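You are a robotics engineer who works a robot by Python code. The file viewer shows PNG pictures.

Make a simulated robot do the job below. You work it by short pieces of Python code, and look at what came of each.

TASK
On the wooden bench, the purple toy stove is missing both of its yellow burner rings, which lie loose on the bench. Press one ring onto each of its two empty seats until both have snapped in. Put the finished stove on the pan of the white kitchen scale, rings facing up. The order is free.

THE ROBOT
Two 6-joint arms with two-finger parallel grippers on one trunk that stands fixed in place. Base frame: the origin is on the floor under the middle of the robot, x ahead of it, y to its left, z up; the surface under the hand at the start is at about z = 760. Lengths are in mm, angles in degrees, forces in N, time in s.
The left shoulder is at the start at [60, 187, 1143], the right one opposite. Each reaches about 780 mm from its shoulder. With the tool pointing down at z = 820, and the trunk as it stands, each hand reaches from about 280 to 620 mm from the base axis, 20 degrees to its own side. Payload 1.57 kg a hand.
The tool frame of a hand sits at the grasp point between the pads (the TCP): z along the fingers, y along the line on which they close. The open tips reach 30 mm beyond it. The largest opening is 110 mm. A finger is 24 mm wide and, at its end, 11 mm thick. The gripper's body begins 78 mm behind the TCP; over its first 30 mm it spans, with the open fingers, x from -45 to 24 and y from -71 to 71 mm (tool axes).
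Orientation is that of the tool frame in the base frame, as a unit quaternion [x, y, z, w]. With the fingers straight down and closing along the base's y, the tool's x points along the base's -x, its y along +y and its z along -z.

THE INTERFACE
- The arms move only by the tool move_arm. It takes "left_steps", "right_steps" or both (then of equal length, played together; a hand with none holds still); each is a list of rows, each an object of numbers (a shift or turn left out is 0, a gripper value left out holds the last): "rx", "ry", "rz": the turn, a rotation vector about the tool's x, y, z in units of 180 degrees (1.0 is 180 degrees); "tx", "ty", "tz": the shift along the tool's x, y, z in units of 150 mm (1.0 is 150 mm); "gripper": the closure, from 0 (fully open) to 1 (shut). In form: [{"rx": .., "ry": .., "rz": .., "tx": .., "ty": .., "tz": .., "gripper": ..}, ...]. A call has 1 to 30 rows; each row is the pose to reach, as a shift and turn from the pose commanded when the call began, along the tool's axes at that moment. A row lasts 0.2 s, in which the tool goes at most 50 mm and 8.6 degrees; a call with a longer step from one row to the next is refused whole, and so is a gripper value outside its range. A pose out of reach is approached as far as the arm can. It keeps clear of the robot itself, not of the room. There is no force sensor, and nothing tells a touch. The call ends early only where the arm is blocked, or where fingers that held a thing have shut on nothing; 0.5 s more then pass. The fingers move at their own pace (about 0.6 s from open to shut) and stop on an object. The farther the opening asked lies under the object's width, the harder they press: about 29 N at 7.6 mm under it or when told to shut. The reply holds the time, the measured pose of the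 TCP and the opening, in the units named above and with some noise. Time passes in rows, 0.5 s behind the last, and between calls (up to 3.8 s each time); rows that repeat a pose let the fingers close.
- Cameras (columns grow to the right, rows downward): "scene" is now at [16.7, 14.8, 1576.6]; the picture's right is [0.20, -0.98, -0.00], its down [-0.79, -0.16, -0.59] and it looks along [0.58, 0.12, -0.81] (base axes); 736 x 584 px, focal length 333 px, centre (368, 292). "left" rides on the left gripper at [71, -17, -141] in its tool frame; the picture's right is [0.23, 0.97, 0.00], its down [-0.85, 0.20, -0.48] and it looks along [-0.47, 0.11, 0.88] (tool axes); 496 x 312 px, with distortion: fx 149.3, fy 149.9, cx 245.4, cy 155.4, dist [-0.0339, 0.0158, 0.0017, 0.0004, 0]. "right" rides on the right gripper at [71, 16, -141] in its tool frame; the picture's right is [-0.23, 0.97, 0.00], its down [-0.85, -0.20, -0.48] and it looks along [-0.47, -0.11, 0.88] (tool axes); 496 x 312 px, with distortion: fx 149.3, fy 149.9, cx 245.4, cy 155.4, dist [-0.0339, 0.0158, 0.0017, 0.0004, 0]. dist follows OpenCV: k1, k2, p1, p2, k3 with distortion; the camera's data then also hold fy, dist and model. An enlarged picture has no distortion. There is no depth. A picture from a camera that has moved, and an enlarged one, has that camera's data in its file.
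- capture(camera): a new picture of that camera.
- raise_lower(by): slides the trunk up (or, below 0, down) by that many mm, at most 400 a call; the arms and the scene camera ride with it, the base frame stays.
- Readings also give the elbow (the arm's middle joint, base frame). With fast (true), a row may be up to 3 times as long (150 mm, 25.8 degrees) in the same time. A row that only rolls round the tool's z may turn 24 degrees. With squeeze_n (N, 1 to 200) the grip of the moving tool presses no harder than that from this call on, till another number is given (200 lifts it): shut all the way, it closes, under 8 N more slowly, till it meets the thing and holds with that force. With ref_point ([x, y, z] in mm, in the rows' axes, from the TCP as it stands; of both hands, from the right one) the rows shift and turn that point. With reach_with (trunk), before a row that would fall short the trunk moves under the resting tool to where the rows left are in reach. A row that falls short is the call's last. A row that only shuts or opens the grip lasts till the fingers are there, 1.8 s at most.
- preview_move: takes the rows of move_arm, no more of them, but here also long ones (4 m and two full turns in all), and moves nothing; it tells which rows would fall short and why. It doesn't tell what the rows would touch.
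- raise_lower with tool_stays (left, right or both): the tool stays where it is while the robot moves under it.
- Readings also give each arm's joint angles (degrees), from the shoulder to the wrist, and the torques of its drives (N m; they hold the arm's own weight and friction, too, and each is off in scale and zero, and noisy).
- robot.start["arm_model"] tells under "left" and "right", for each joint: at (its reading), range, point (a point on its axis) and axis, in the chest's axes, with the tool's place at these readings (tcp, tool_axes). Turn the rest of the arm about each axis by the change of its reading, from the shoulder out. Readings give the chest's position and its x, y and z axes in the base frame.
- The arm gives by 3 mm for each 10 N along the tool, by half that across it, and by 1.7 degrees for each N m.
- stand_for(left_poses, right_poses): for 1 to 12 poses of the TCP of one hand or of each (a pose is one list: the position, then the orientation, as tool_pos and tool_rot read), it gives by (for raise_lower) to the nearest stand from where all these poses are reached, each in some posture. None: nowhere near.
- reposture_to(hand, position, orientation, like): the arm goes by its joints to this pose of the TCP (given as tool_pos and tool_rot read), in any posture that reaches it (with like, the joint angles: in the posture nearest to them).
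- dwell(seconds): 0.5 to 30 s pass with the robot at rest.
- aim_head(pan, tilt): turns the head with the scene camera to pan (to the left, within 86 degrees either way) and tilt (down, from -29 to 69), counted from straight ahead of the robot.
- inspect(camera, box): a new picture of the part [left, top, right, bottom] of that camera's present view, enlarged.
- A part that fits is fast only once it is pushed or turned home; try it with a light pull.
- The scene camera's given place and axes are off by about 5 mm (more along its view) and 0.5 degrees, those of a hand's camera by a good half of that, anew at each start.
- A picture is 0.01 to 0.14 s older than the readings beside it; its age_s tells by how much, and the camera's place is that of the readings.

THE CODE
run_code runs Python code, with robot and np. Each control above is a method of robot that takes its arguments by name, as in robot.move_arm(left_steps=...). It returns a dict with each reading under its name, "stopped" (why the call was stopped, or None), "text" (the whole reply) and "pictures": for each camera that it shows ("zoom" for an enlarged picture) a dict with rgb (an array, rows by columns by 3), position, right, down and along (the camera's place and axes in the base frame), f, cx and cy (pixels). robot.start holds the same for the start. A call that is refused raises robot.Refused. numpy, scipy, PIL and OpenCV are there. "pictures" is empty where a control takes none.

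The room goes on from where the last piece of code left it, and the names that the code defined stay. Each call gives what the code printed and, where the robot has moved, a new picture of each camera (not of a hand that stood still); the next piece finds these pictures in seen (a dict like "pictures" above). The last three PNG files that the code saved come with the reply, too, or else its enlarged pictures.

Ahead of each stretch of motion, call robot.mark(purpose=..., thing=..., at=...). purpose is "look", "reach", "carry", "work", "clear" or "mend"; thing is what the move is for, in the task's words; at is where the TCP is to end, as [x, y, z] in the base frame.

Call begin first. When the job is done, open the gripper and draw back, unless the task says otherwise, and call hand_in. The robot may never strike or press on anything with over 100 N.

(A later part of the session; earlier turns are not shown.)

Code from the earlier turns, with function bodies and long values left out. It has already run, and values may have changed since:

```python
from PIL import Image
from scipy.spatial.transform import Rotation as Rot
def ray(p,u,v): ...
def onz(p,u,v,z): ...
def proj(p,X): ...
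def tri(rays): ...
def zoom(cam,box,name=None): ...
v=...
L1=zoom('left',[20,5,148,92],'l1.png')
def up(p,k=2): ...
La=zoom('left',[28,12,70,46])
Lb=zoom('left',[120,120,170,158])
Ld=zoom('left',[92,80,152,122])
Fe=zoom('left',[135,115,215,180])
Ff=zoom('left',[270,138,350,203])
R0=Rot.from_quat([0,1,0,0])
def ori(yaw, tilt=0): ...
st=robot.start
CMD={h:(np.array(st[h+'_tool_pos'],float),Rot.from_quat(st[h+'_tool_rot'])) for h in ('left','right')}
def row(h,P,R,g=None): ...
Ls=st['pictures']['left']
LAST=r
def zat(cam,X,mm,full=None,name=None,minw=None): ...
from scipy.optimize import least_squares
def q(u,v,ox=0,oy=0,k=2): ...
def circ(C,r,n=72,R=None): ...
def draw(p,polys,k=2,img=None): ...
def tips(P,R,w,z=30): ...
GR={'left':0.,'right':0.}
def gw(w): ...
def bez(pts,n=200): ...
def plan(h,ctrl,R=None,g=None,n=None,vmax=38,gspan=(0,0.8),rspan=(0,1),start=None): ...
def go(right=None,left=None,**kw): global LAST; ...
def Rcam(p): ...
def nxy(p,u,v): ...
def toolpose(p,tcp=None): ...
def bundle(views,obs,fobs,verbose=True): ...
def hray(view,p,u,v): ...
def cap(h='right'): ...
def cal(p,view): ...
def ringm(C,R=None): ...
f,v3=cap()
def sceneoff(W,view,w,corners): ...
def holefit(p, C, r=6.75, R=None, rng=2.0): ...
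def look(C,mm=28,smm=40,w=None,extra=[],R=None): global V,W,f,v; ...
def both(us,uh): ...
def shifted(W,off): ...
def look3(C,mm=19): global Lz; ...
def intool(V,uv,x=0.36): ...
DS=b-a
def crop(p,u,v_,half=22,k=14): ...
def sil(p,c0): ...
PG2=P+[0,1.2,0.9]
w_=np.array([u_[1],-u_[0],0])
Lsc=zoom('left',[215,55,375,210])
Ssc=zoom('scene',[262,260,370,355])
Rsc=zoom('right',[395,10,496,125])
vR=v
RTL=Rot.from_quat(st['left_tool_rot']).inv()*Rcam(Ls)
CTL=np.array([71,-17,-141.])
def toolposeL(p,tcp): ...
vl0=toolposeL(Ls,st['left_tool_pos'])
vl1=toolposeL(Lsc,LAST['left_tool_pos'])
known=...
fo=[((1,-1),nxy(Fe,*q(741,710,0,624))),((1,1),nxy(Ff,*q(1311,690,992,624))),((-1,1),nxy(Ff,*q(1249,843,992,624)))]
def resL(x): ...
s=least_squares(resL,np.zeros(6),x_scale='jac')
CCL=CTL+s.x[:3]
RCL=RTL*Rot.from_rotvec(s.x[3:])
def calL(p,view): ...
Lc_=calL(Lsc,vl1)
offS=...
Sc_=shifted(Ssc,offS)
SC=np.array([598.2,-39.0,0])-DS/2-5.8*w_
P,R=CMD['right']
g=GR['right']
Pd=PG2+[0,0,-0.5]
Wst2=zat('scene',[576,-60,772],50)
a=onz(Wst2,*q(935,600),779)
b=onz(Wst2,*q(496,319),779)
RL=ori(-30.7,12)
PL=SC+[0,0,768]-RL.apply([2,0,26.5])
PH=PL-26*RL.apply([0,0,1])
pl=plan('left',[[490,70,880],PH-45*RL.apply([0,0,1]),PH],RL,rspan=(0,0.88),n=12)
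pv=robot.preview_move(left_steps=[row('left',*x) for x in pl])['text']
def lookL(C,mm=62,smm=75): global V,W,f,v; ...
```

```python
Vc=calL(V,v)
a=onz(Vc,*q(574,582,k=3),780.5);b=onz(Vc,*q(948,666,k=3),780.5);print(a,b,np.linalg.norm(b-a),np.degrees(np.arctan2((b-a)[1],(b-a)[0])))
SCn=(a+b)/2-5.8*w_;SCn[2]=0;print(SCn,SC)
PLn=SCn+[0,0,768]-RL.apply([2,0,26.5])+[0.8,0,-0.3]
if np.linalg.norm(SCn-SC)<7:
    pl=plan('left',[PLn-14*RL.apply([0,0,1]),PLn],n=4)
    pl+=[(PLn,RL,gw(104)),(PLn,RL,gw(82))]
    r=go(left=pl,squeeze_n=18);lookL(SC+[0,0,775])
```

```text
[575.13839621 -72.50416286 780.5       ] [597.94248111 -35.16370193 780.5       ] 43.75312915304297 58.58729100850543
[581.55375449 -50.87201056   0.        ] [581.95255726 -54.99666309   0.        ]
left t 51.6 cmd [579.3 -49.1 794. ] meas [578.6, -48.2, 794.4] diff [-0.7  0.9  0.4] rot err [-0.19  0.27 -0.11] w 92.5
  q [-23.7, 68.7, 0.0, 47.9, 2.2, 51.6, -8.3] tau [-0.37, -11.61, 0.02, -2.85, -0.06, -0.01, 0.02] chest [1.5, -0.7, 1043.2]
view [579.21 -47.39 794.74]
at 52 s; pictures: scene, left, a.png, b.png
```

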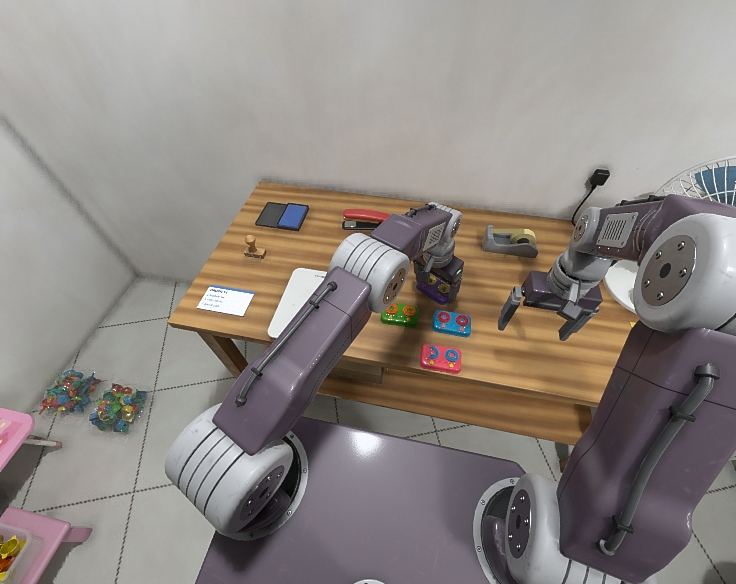

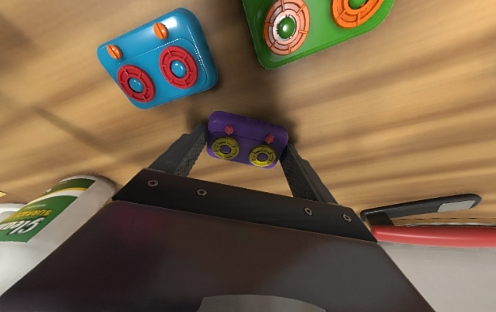

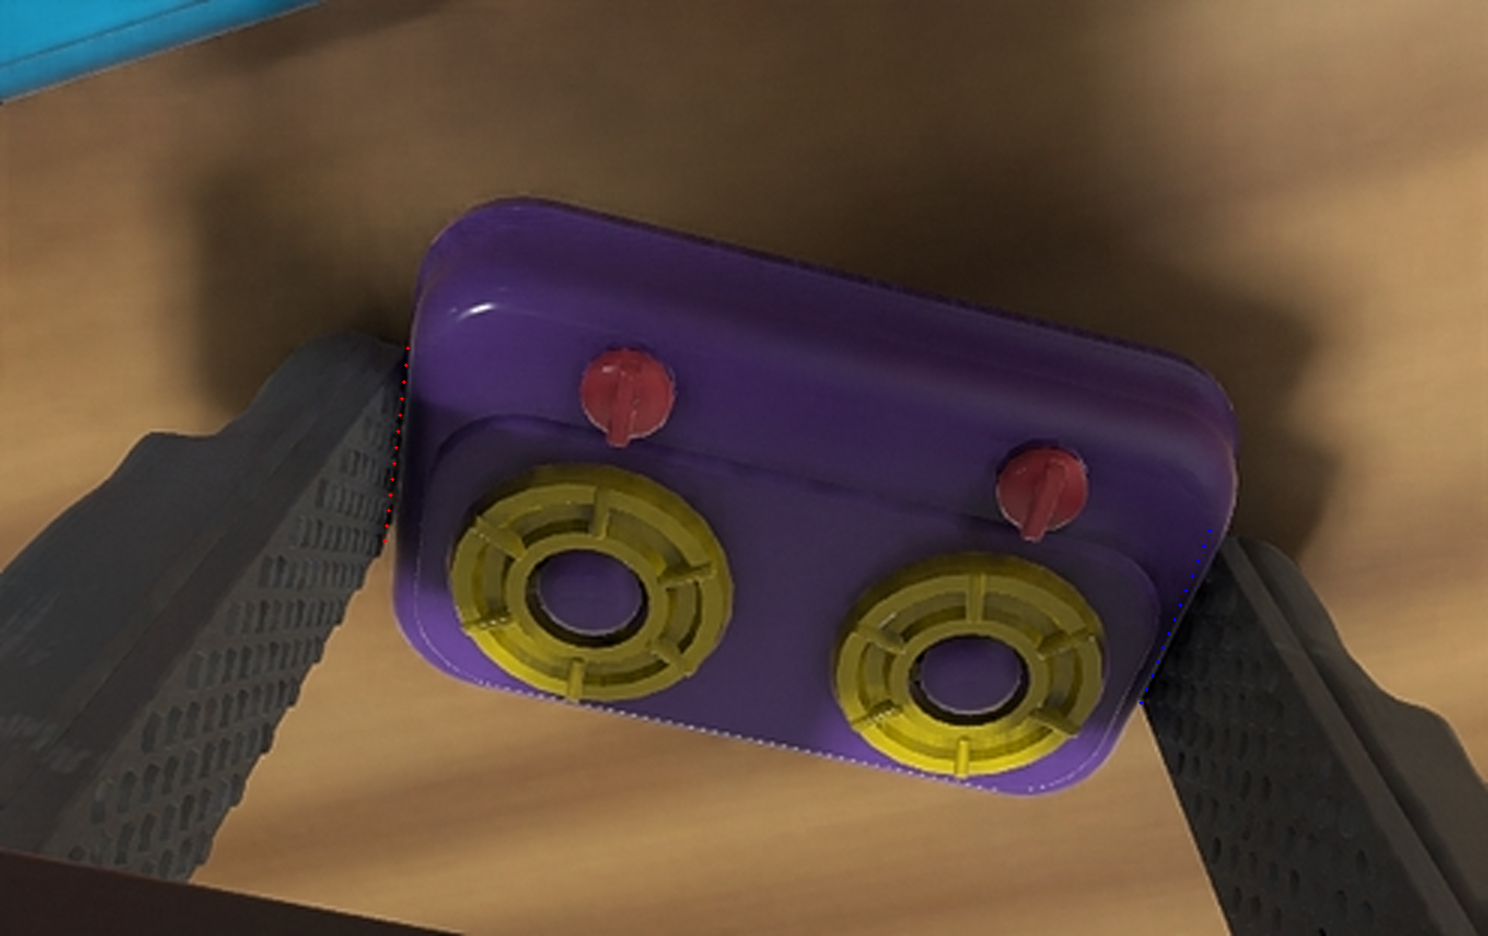

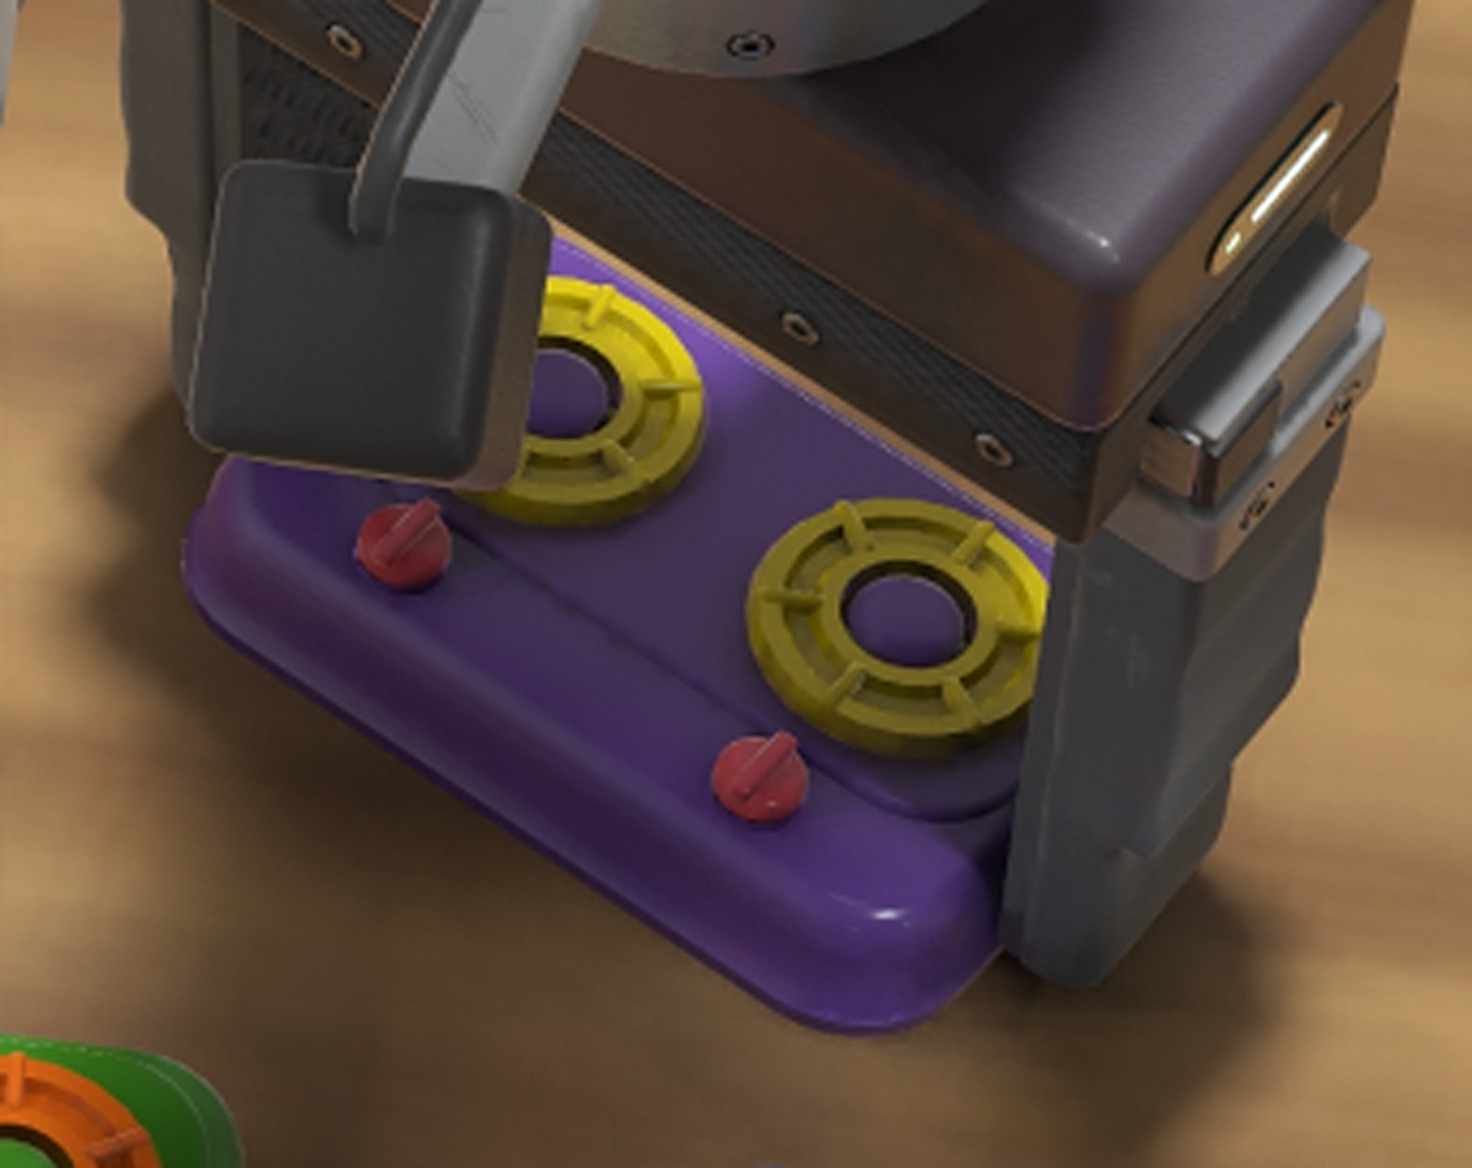

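```python
Vg,vg=V,v
RS=ori(0,12)
robot.mark(purpose='carry',thing='finished purple stove to the pan of the white kitchen scale',at=[472,249,811])
P,R=CMD['left']
pl=plan('left',[P+[-6,4,95],[472,249,885],[472,249,820]],RS,rspan=(0.1,0.92),n=15)
pv=robot.preview_move(left_steps=[row('left',*x) for x in pl])['text'];print(pv,[x[0].round(0).tolist() for x in pl])
if 'every' in pv:
    r=go(left=pl);lookL(np.array([475,249,795.]),62,110)
```

```text
every row is in reach [[579.0, -49.0, 799.0], [577.0, -45.0, 811.0], [572.0, -34.0, 827.0], [565.0, -14.0, 841.0], [555.0, 13.0, 852.0], [544.0, 44.0, 860.0], [532.0, 77.0, 865.0], [520.0, 111.0, 867.0], [508.0, 144.0, 866.0], [497.0, 176.0, 863.0], [488.0, 204.0, 856.0], [480.0, 227.0, 847.0], [474.0, 243.0, 836.0], [472.0, 248.0, 825.0], [472.0, 249.0, 820.0]]
left t 55.6 cmd [472. 249. 820.] meas [469.5, 249.3, 819.9] diff [-2.5  0.3 -0.1] rot err [ 0.26  0.07 -0.32] w 91.8
  q [9.6, 36.7, 0.0, 110.2, 5.1, 21.2, -14.5] tau [-0.76, -9.01, -0.03, -2.08, -0.09, -0.07, 0.01] chest [2.5, -0.4, 1042.4]
view [469.89 249.77 819.93]
at 56 s; pictures: scene, left, a.png, b.png
```

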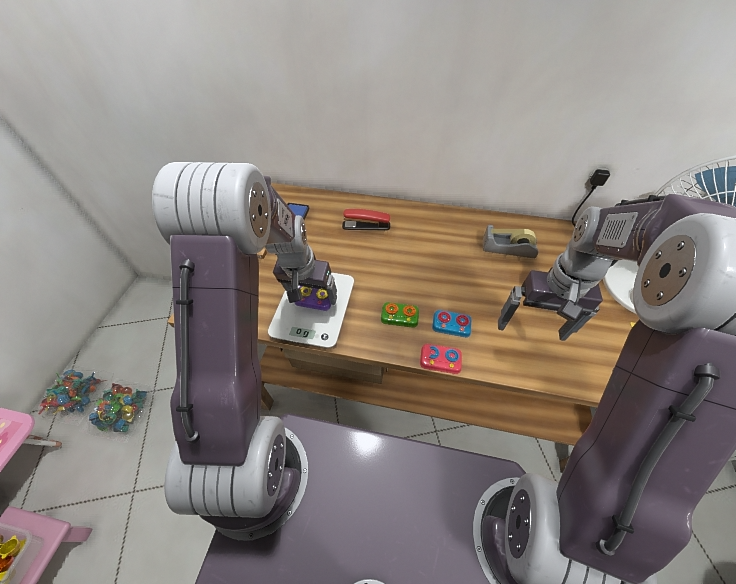

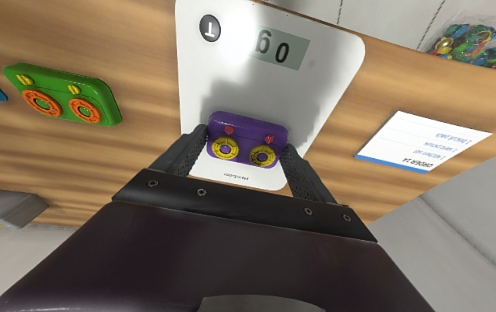

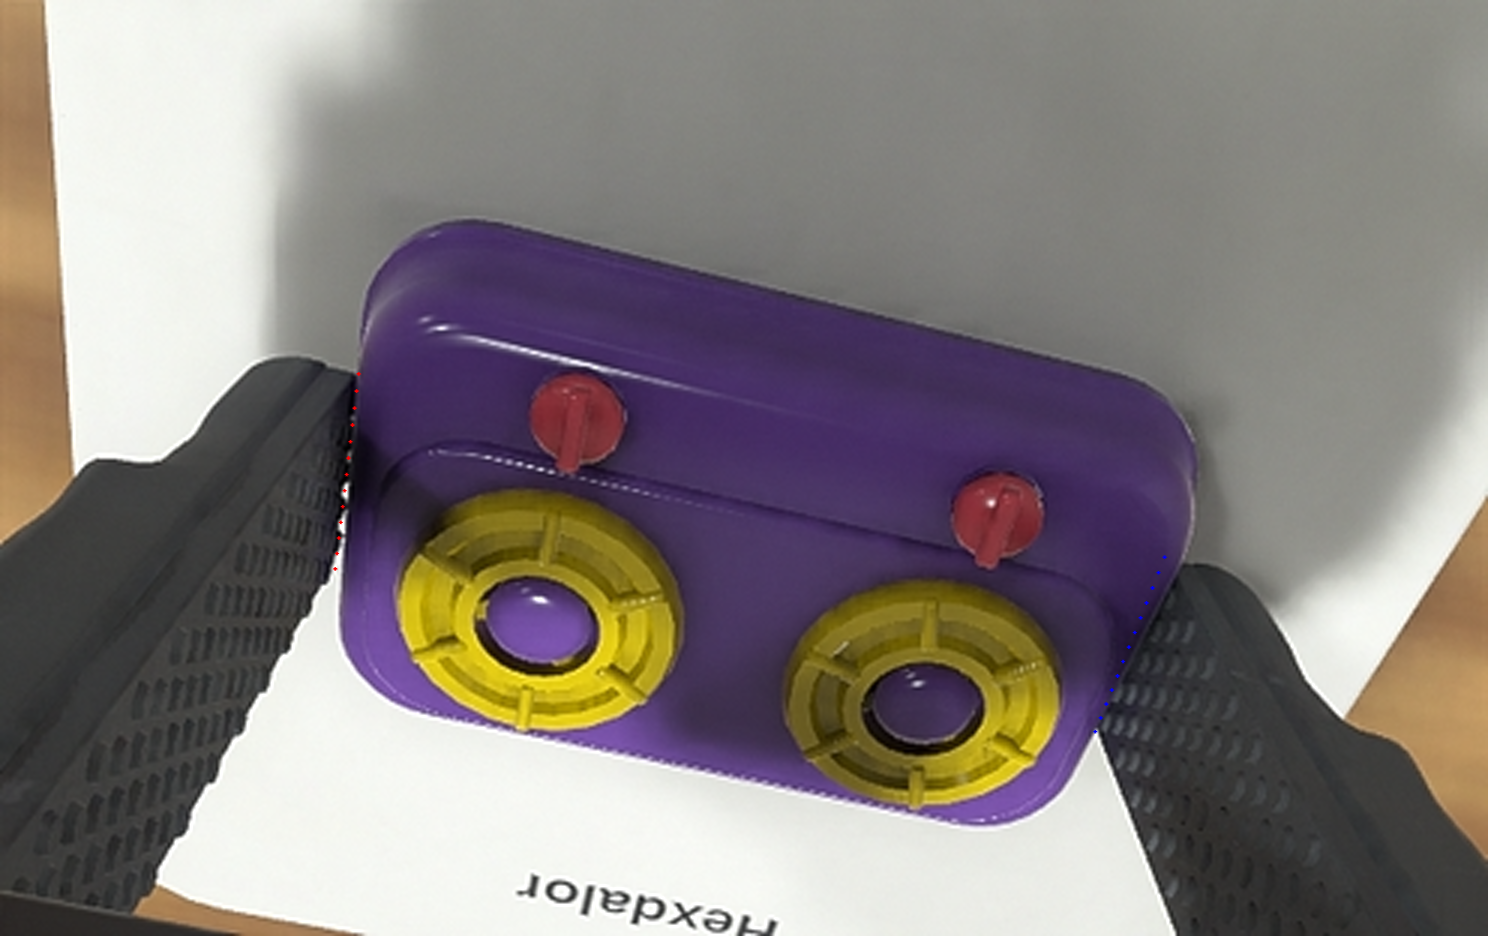

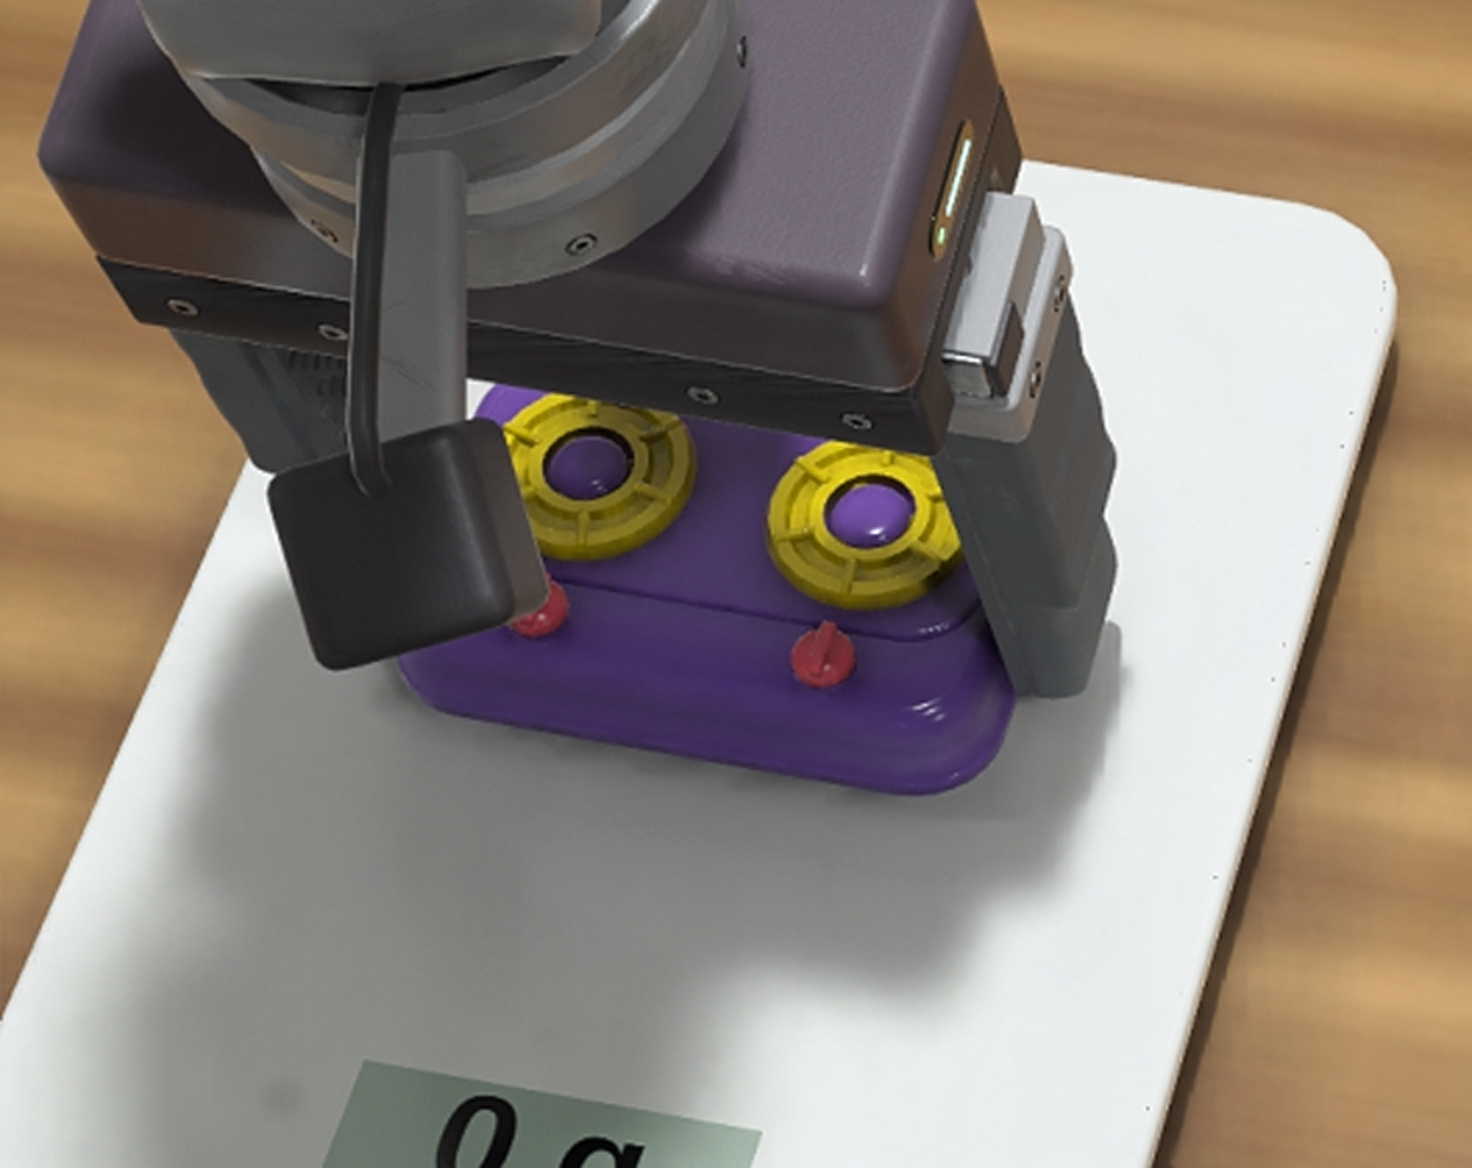

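```python
D=zat('left',[378,250,777],42,calL(f,v));Image.fromarray(up(D,3)).save('a.png')
Dc=calL(D,v)
for z in (773,777,781):
    print(z,[((proj(Dc,onz(Lc_,*q(*a,k=3),z))[0]+0.5)*3-0.5).round(0).tolist() for a in [(722,192),(951,256),(906,353),(687,295)]])
print(tri([ray(calL(V,v),*q(517,897,k=3)),ray(cal(Rsc,vR),*q(1326,752,k=3))]))
```

```text
773 [[437.0, 192.0], [1099.0, 401.0], [981.0, 702.0], [387.0, 531.0]]
777 [[420.0, 185.0], [1089.0, 396.0], [971.0, 700.0], [372.0, 528.0]]
781 [[402.0, 178.0], [1078.0, 392.0], [960.0, 699.0], [356.0, 525.0]]
(array([557.26097022, 230.52705334, 776.14016202]), [np.float64(0.2055479749397809), np.float64(0.20554797493965937)])
at 56 s; pictures: a.png
```

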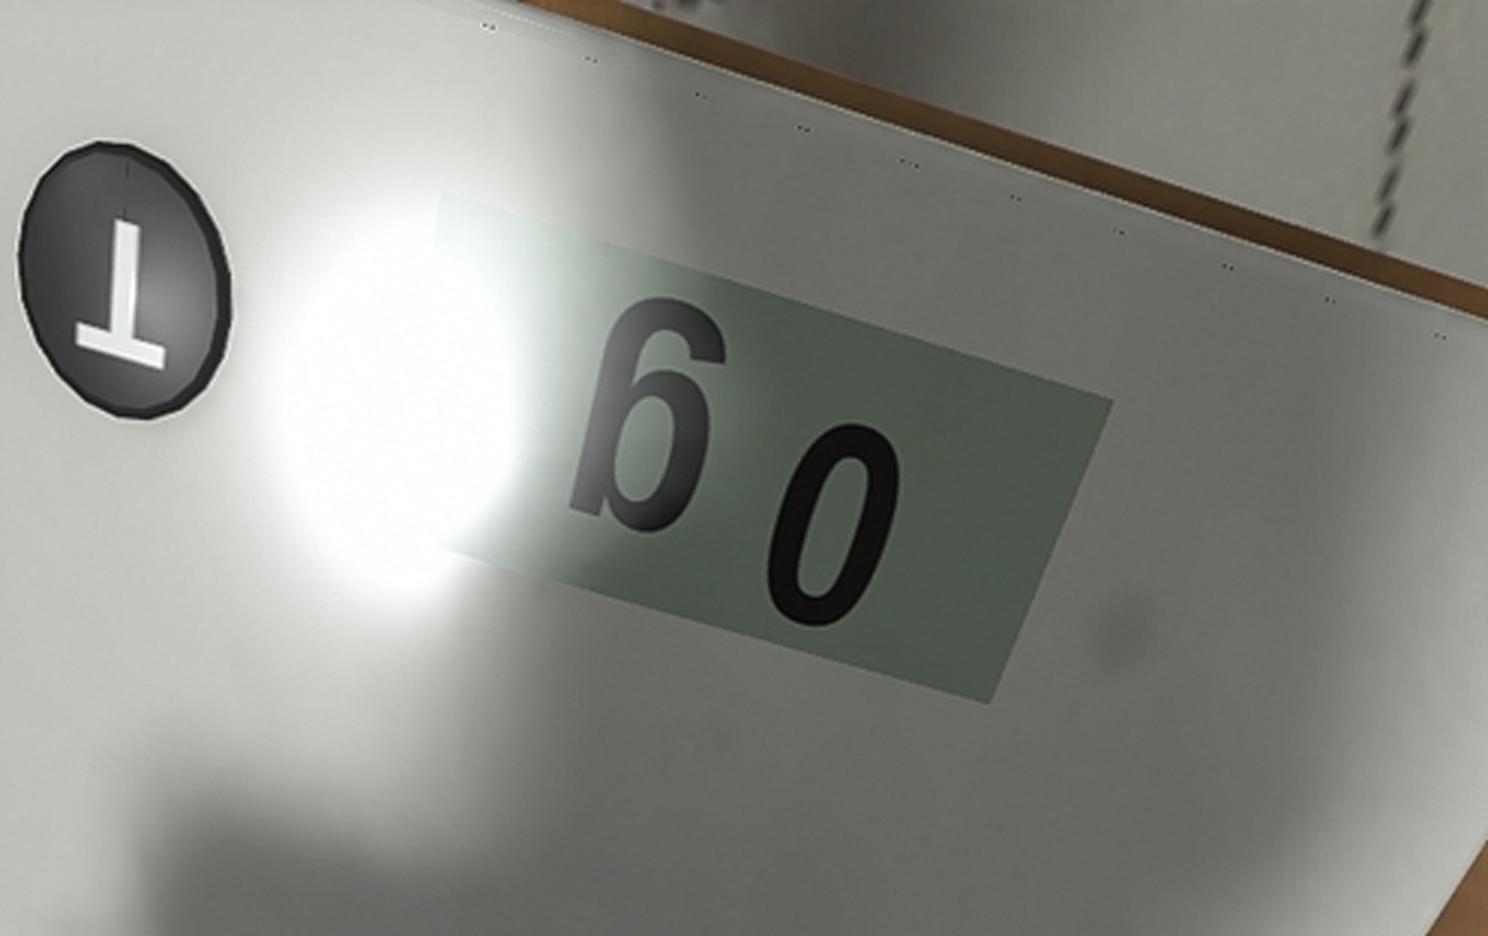

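```python
r=go(left=plan('left',[[472,249,809.3]],n=4))
lookL(np.array([475,249,790.]),62,130)
```

```text
left t 56.6 cmd [472.  249.  809.3] meas [470.2, 248.1, 812.2] diff [-1.8 -0.9  2.9] rot err [ 0.15  0.18 -0.33] w 91.8
  q [9.6, 38.2, 0.0, 110.1, 5.9, 20.0, -15.2] tau [-0.52, -6.76, 0.01, -1.41, -0.15, 0.19, 0.05] chest [2.2, -0.5, 1042.6]
view [470.59 248.56 812.18]
at 57 s; pictures: scene, left, a.png, b.png
```

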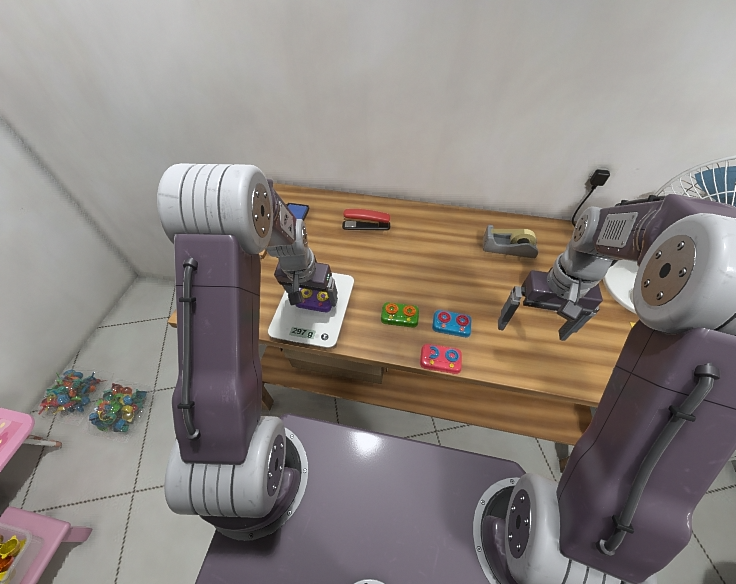

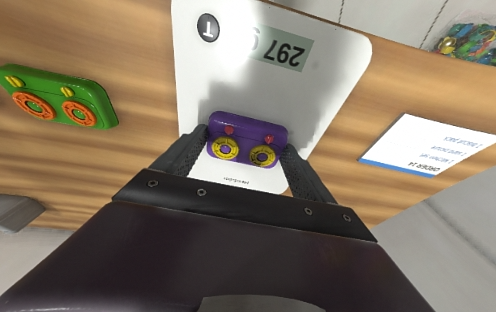

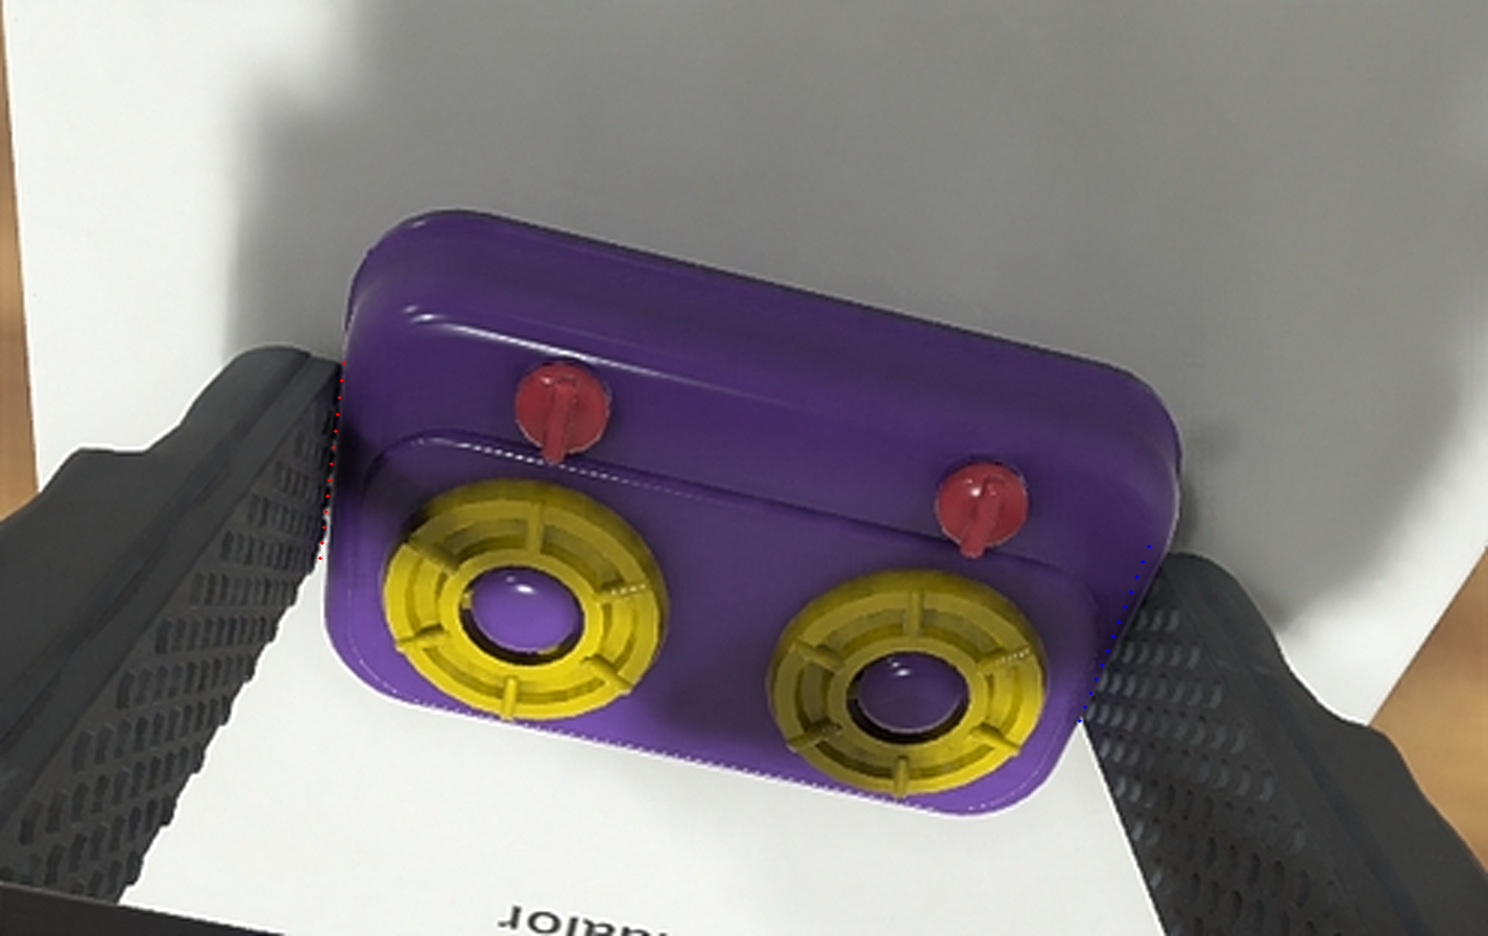

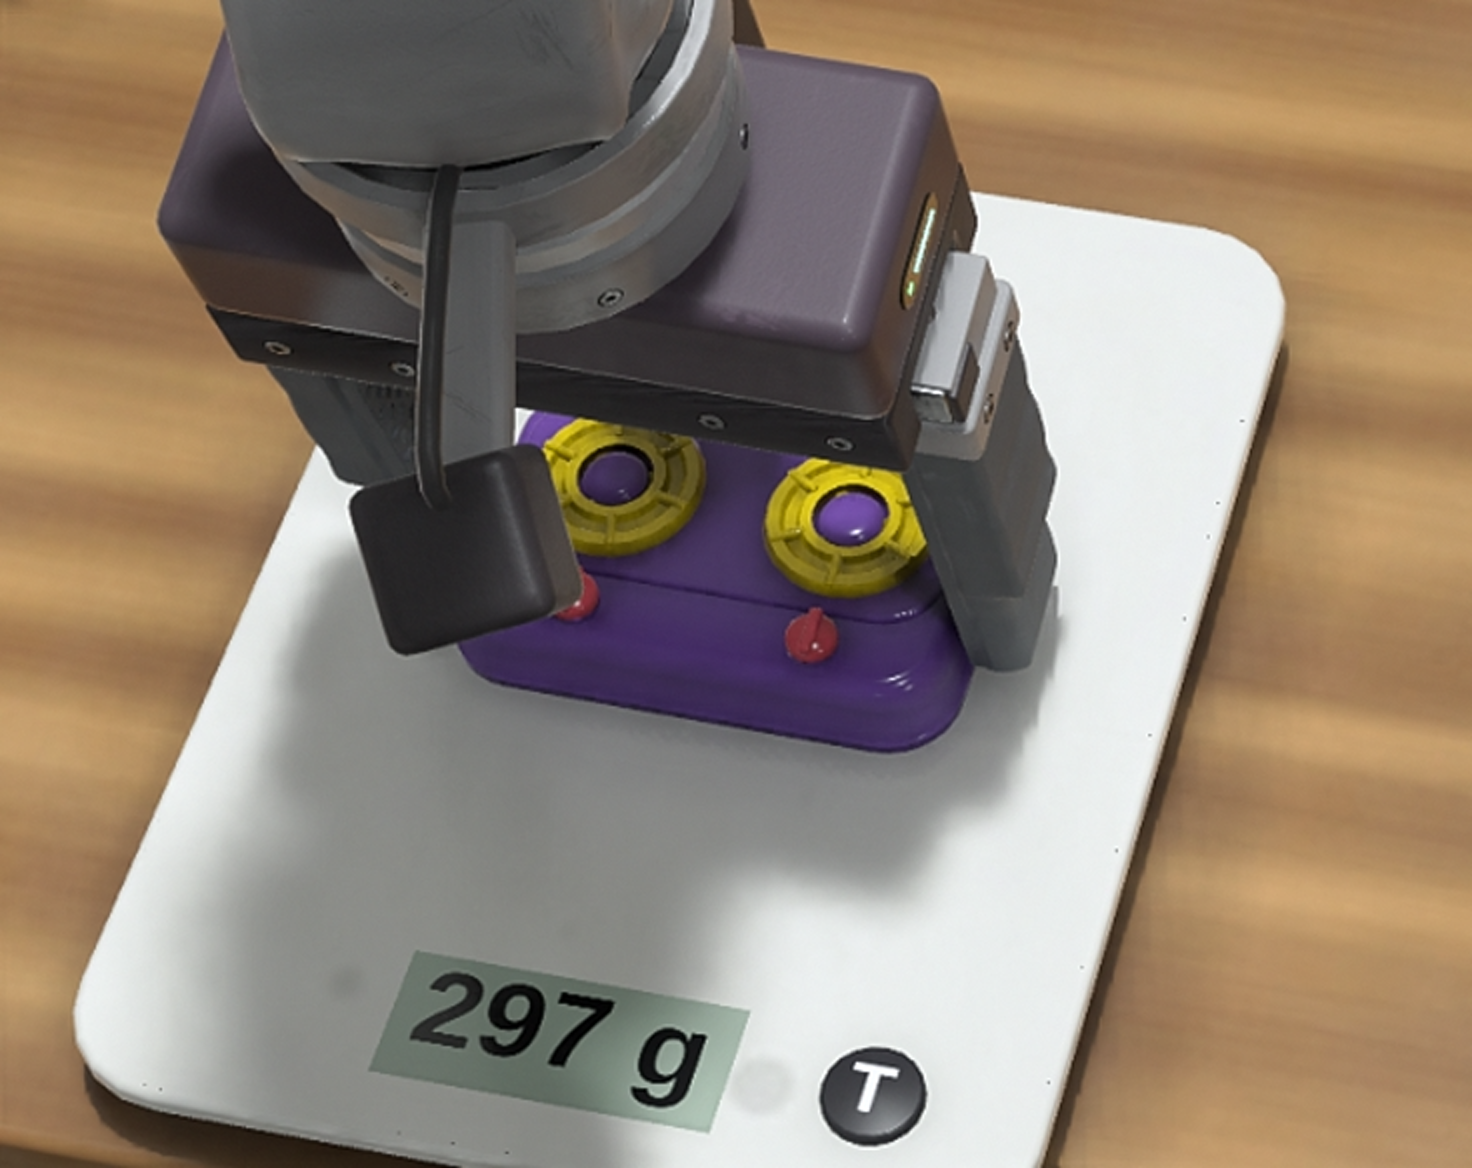

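```python
robot.mark(purpose='clear',thing='finished purple stove on the scale',at=[448,249,930])
P,R=CMD['left'];g=GR['left']
P1=P+[0,0,1.8]
pl=[(P1,R,g),(P1,R,0.0)]
pl+=plan('left',[P1+[-4,0,40],[448,249,930]],n=6,start=pl[-1])
r=go(left=pl)
Wf=zat('scene',[462,246,785],130,name=None);Image.fromarray(up(Wf,2)).save('a.png')
f=robot.capture(camera='left')['pictures']['left'];v=toolposeL(f,LAST['left_tool_pos'])
Vf=zat('left',[475,249,792],55,calL(f,v));Image.fromarray(up(Vf,3)).save('b.png')
```

```text
left t 58.7 cmd [448. 249. 930.] meas [446.8, 248.6, 932.7] diff [-1.2 -0.4  2.7] rot err [ 0.15  0.07 -0.33] w 109.9
  q [10.4, 19.0, 0.0, 109.9, 3.4, 39.2, -13.1] tau [-0.75, -6.48, -0.03, -3.15, -0.09, 0.0, 0.08] chest [2.0, -0.5, 1042.4]
at 59 s; pictures: scene, left, a.png, b.png
```

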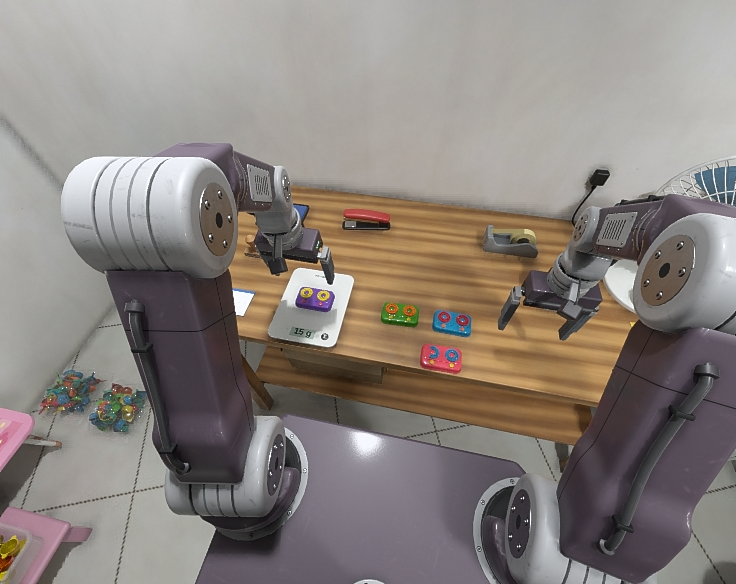

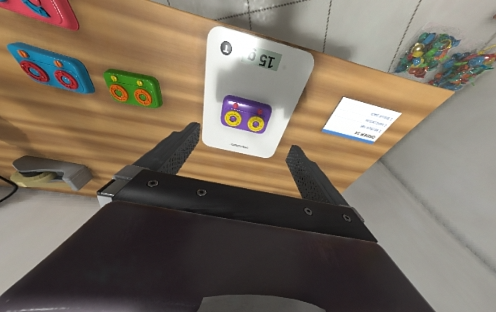

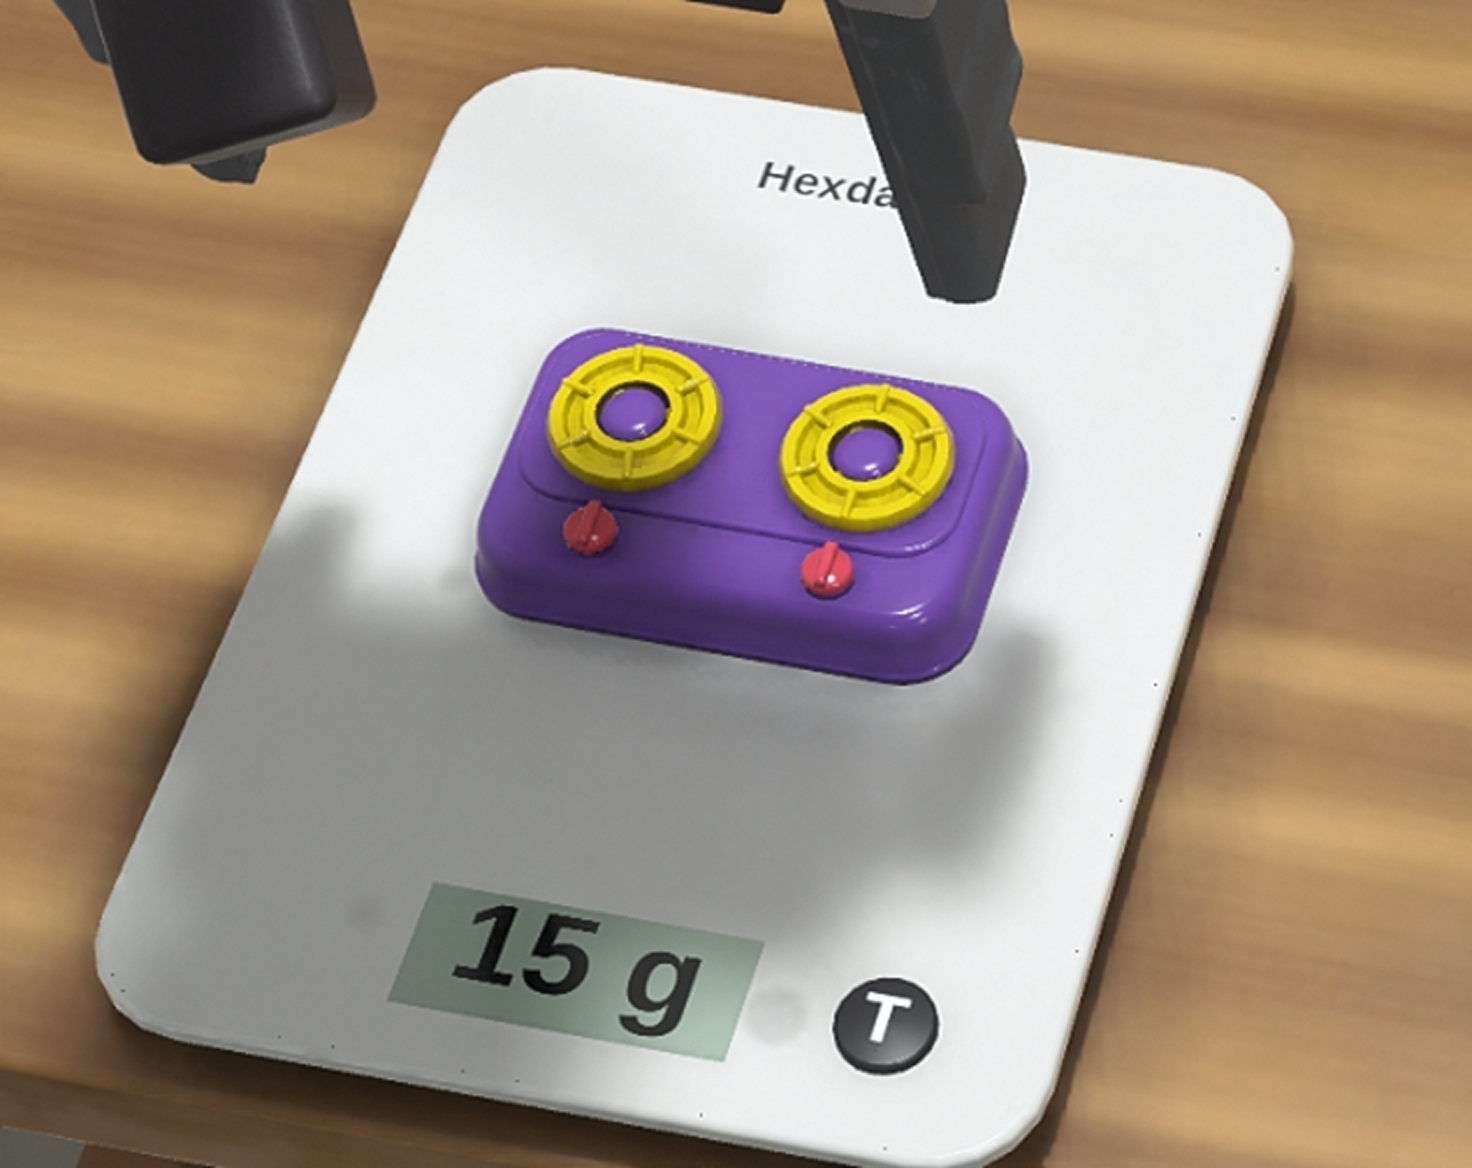

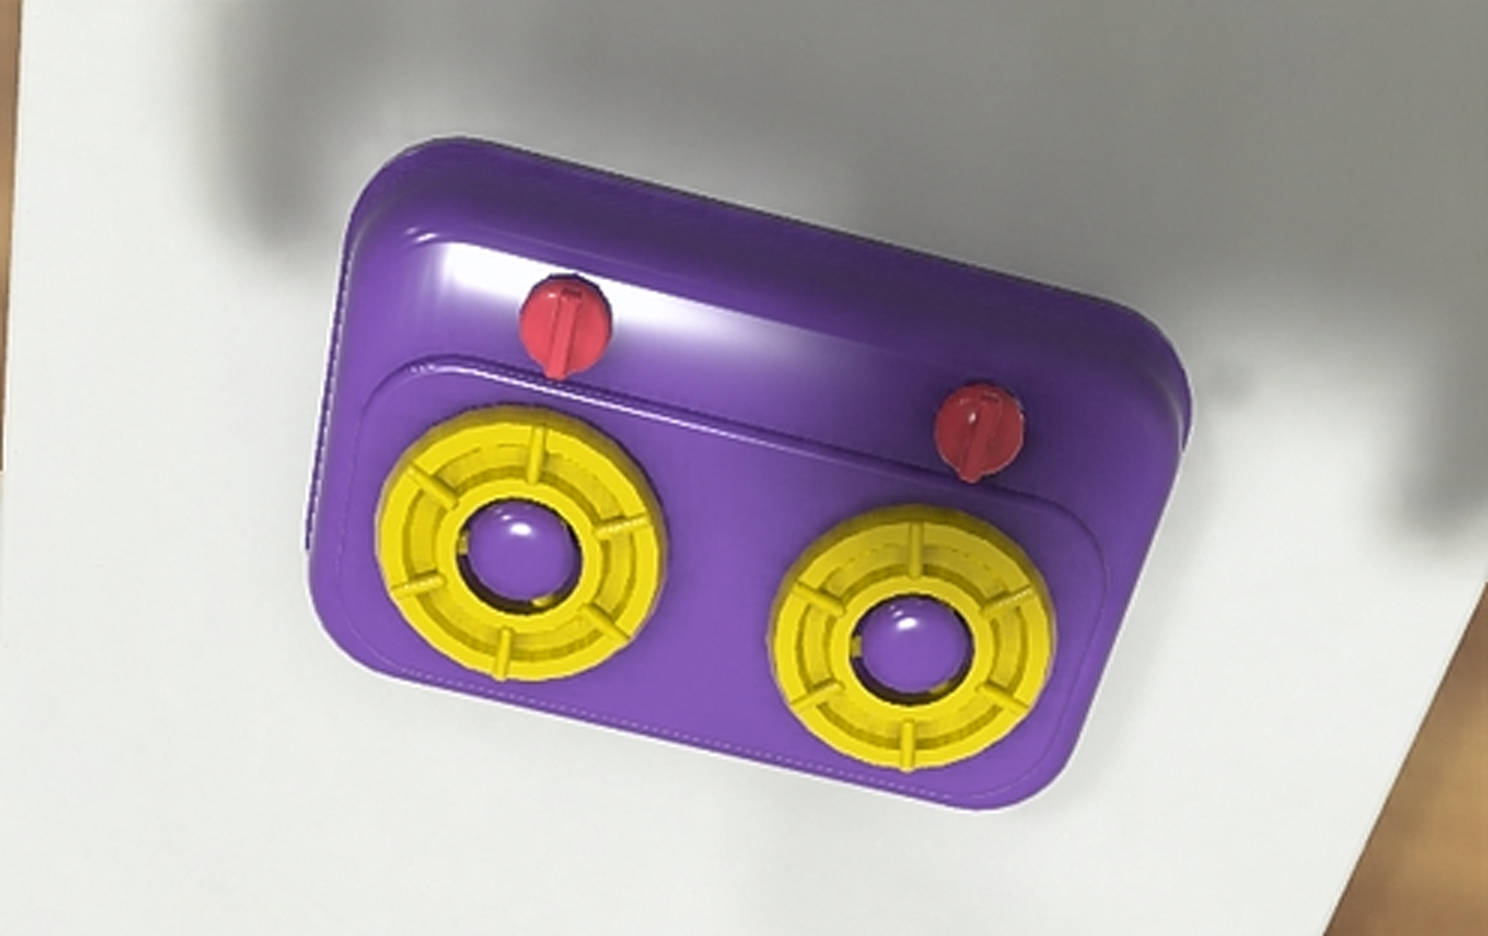

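Request:
hand_in()

```text
Handed in.
```

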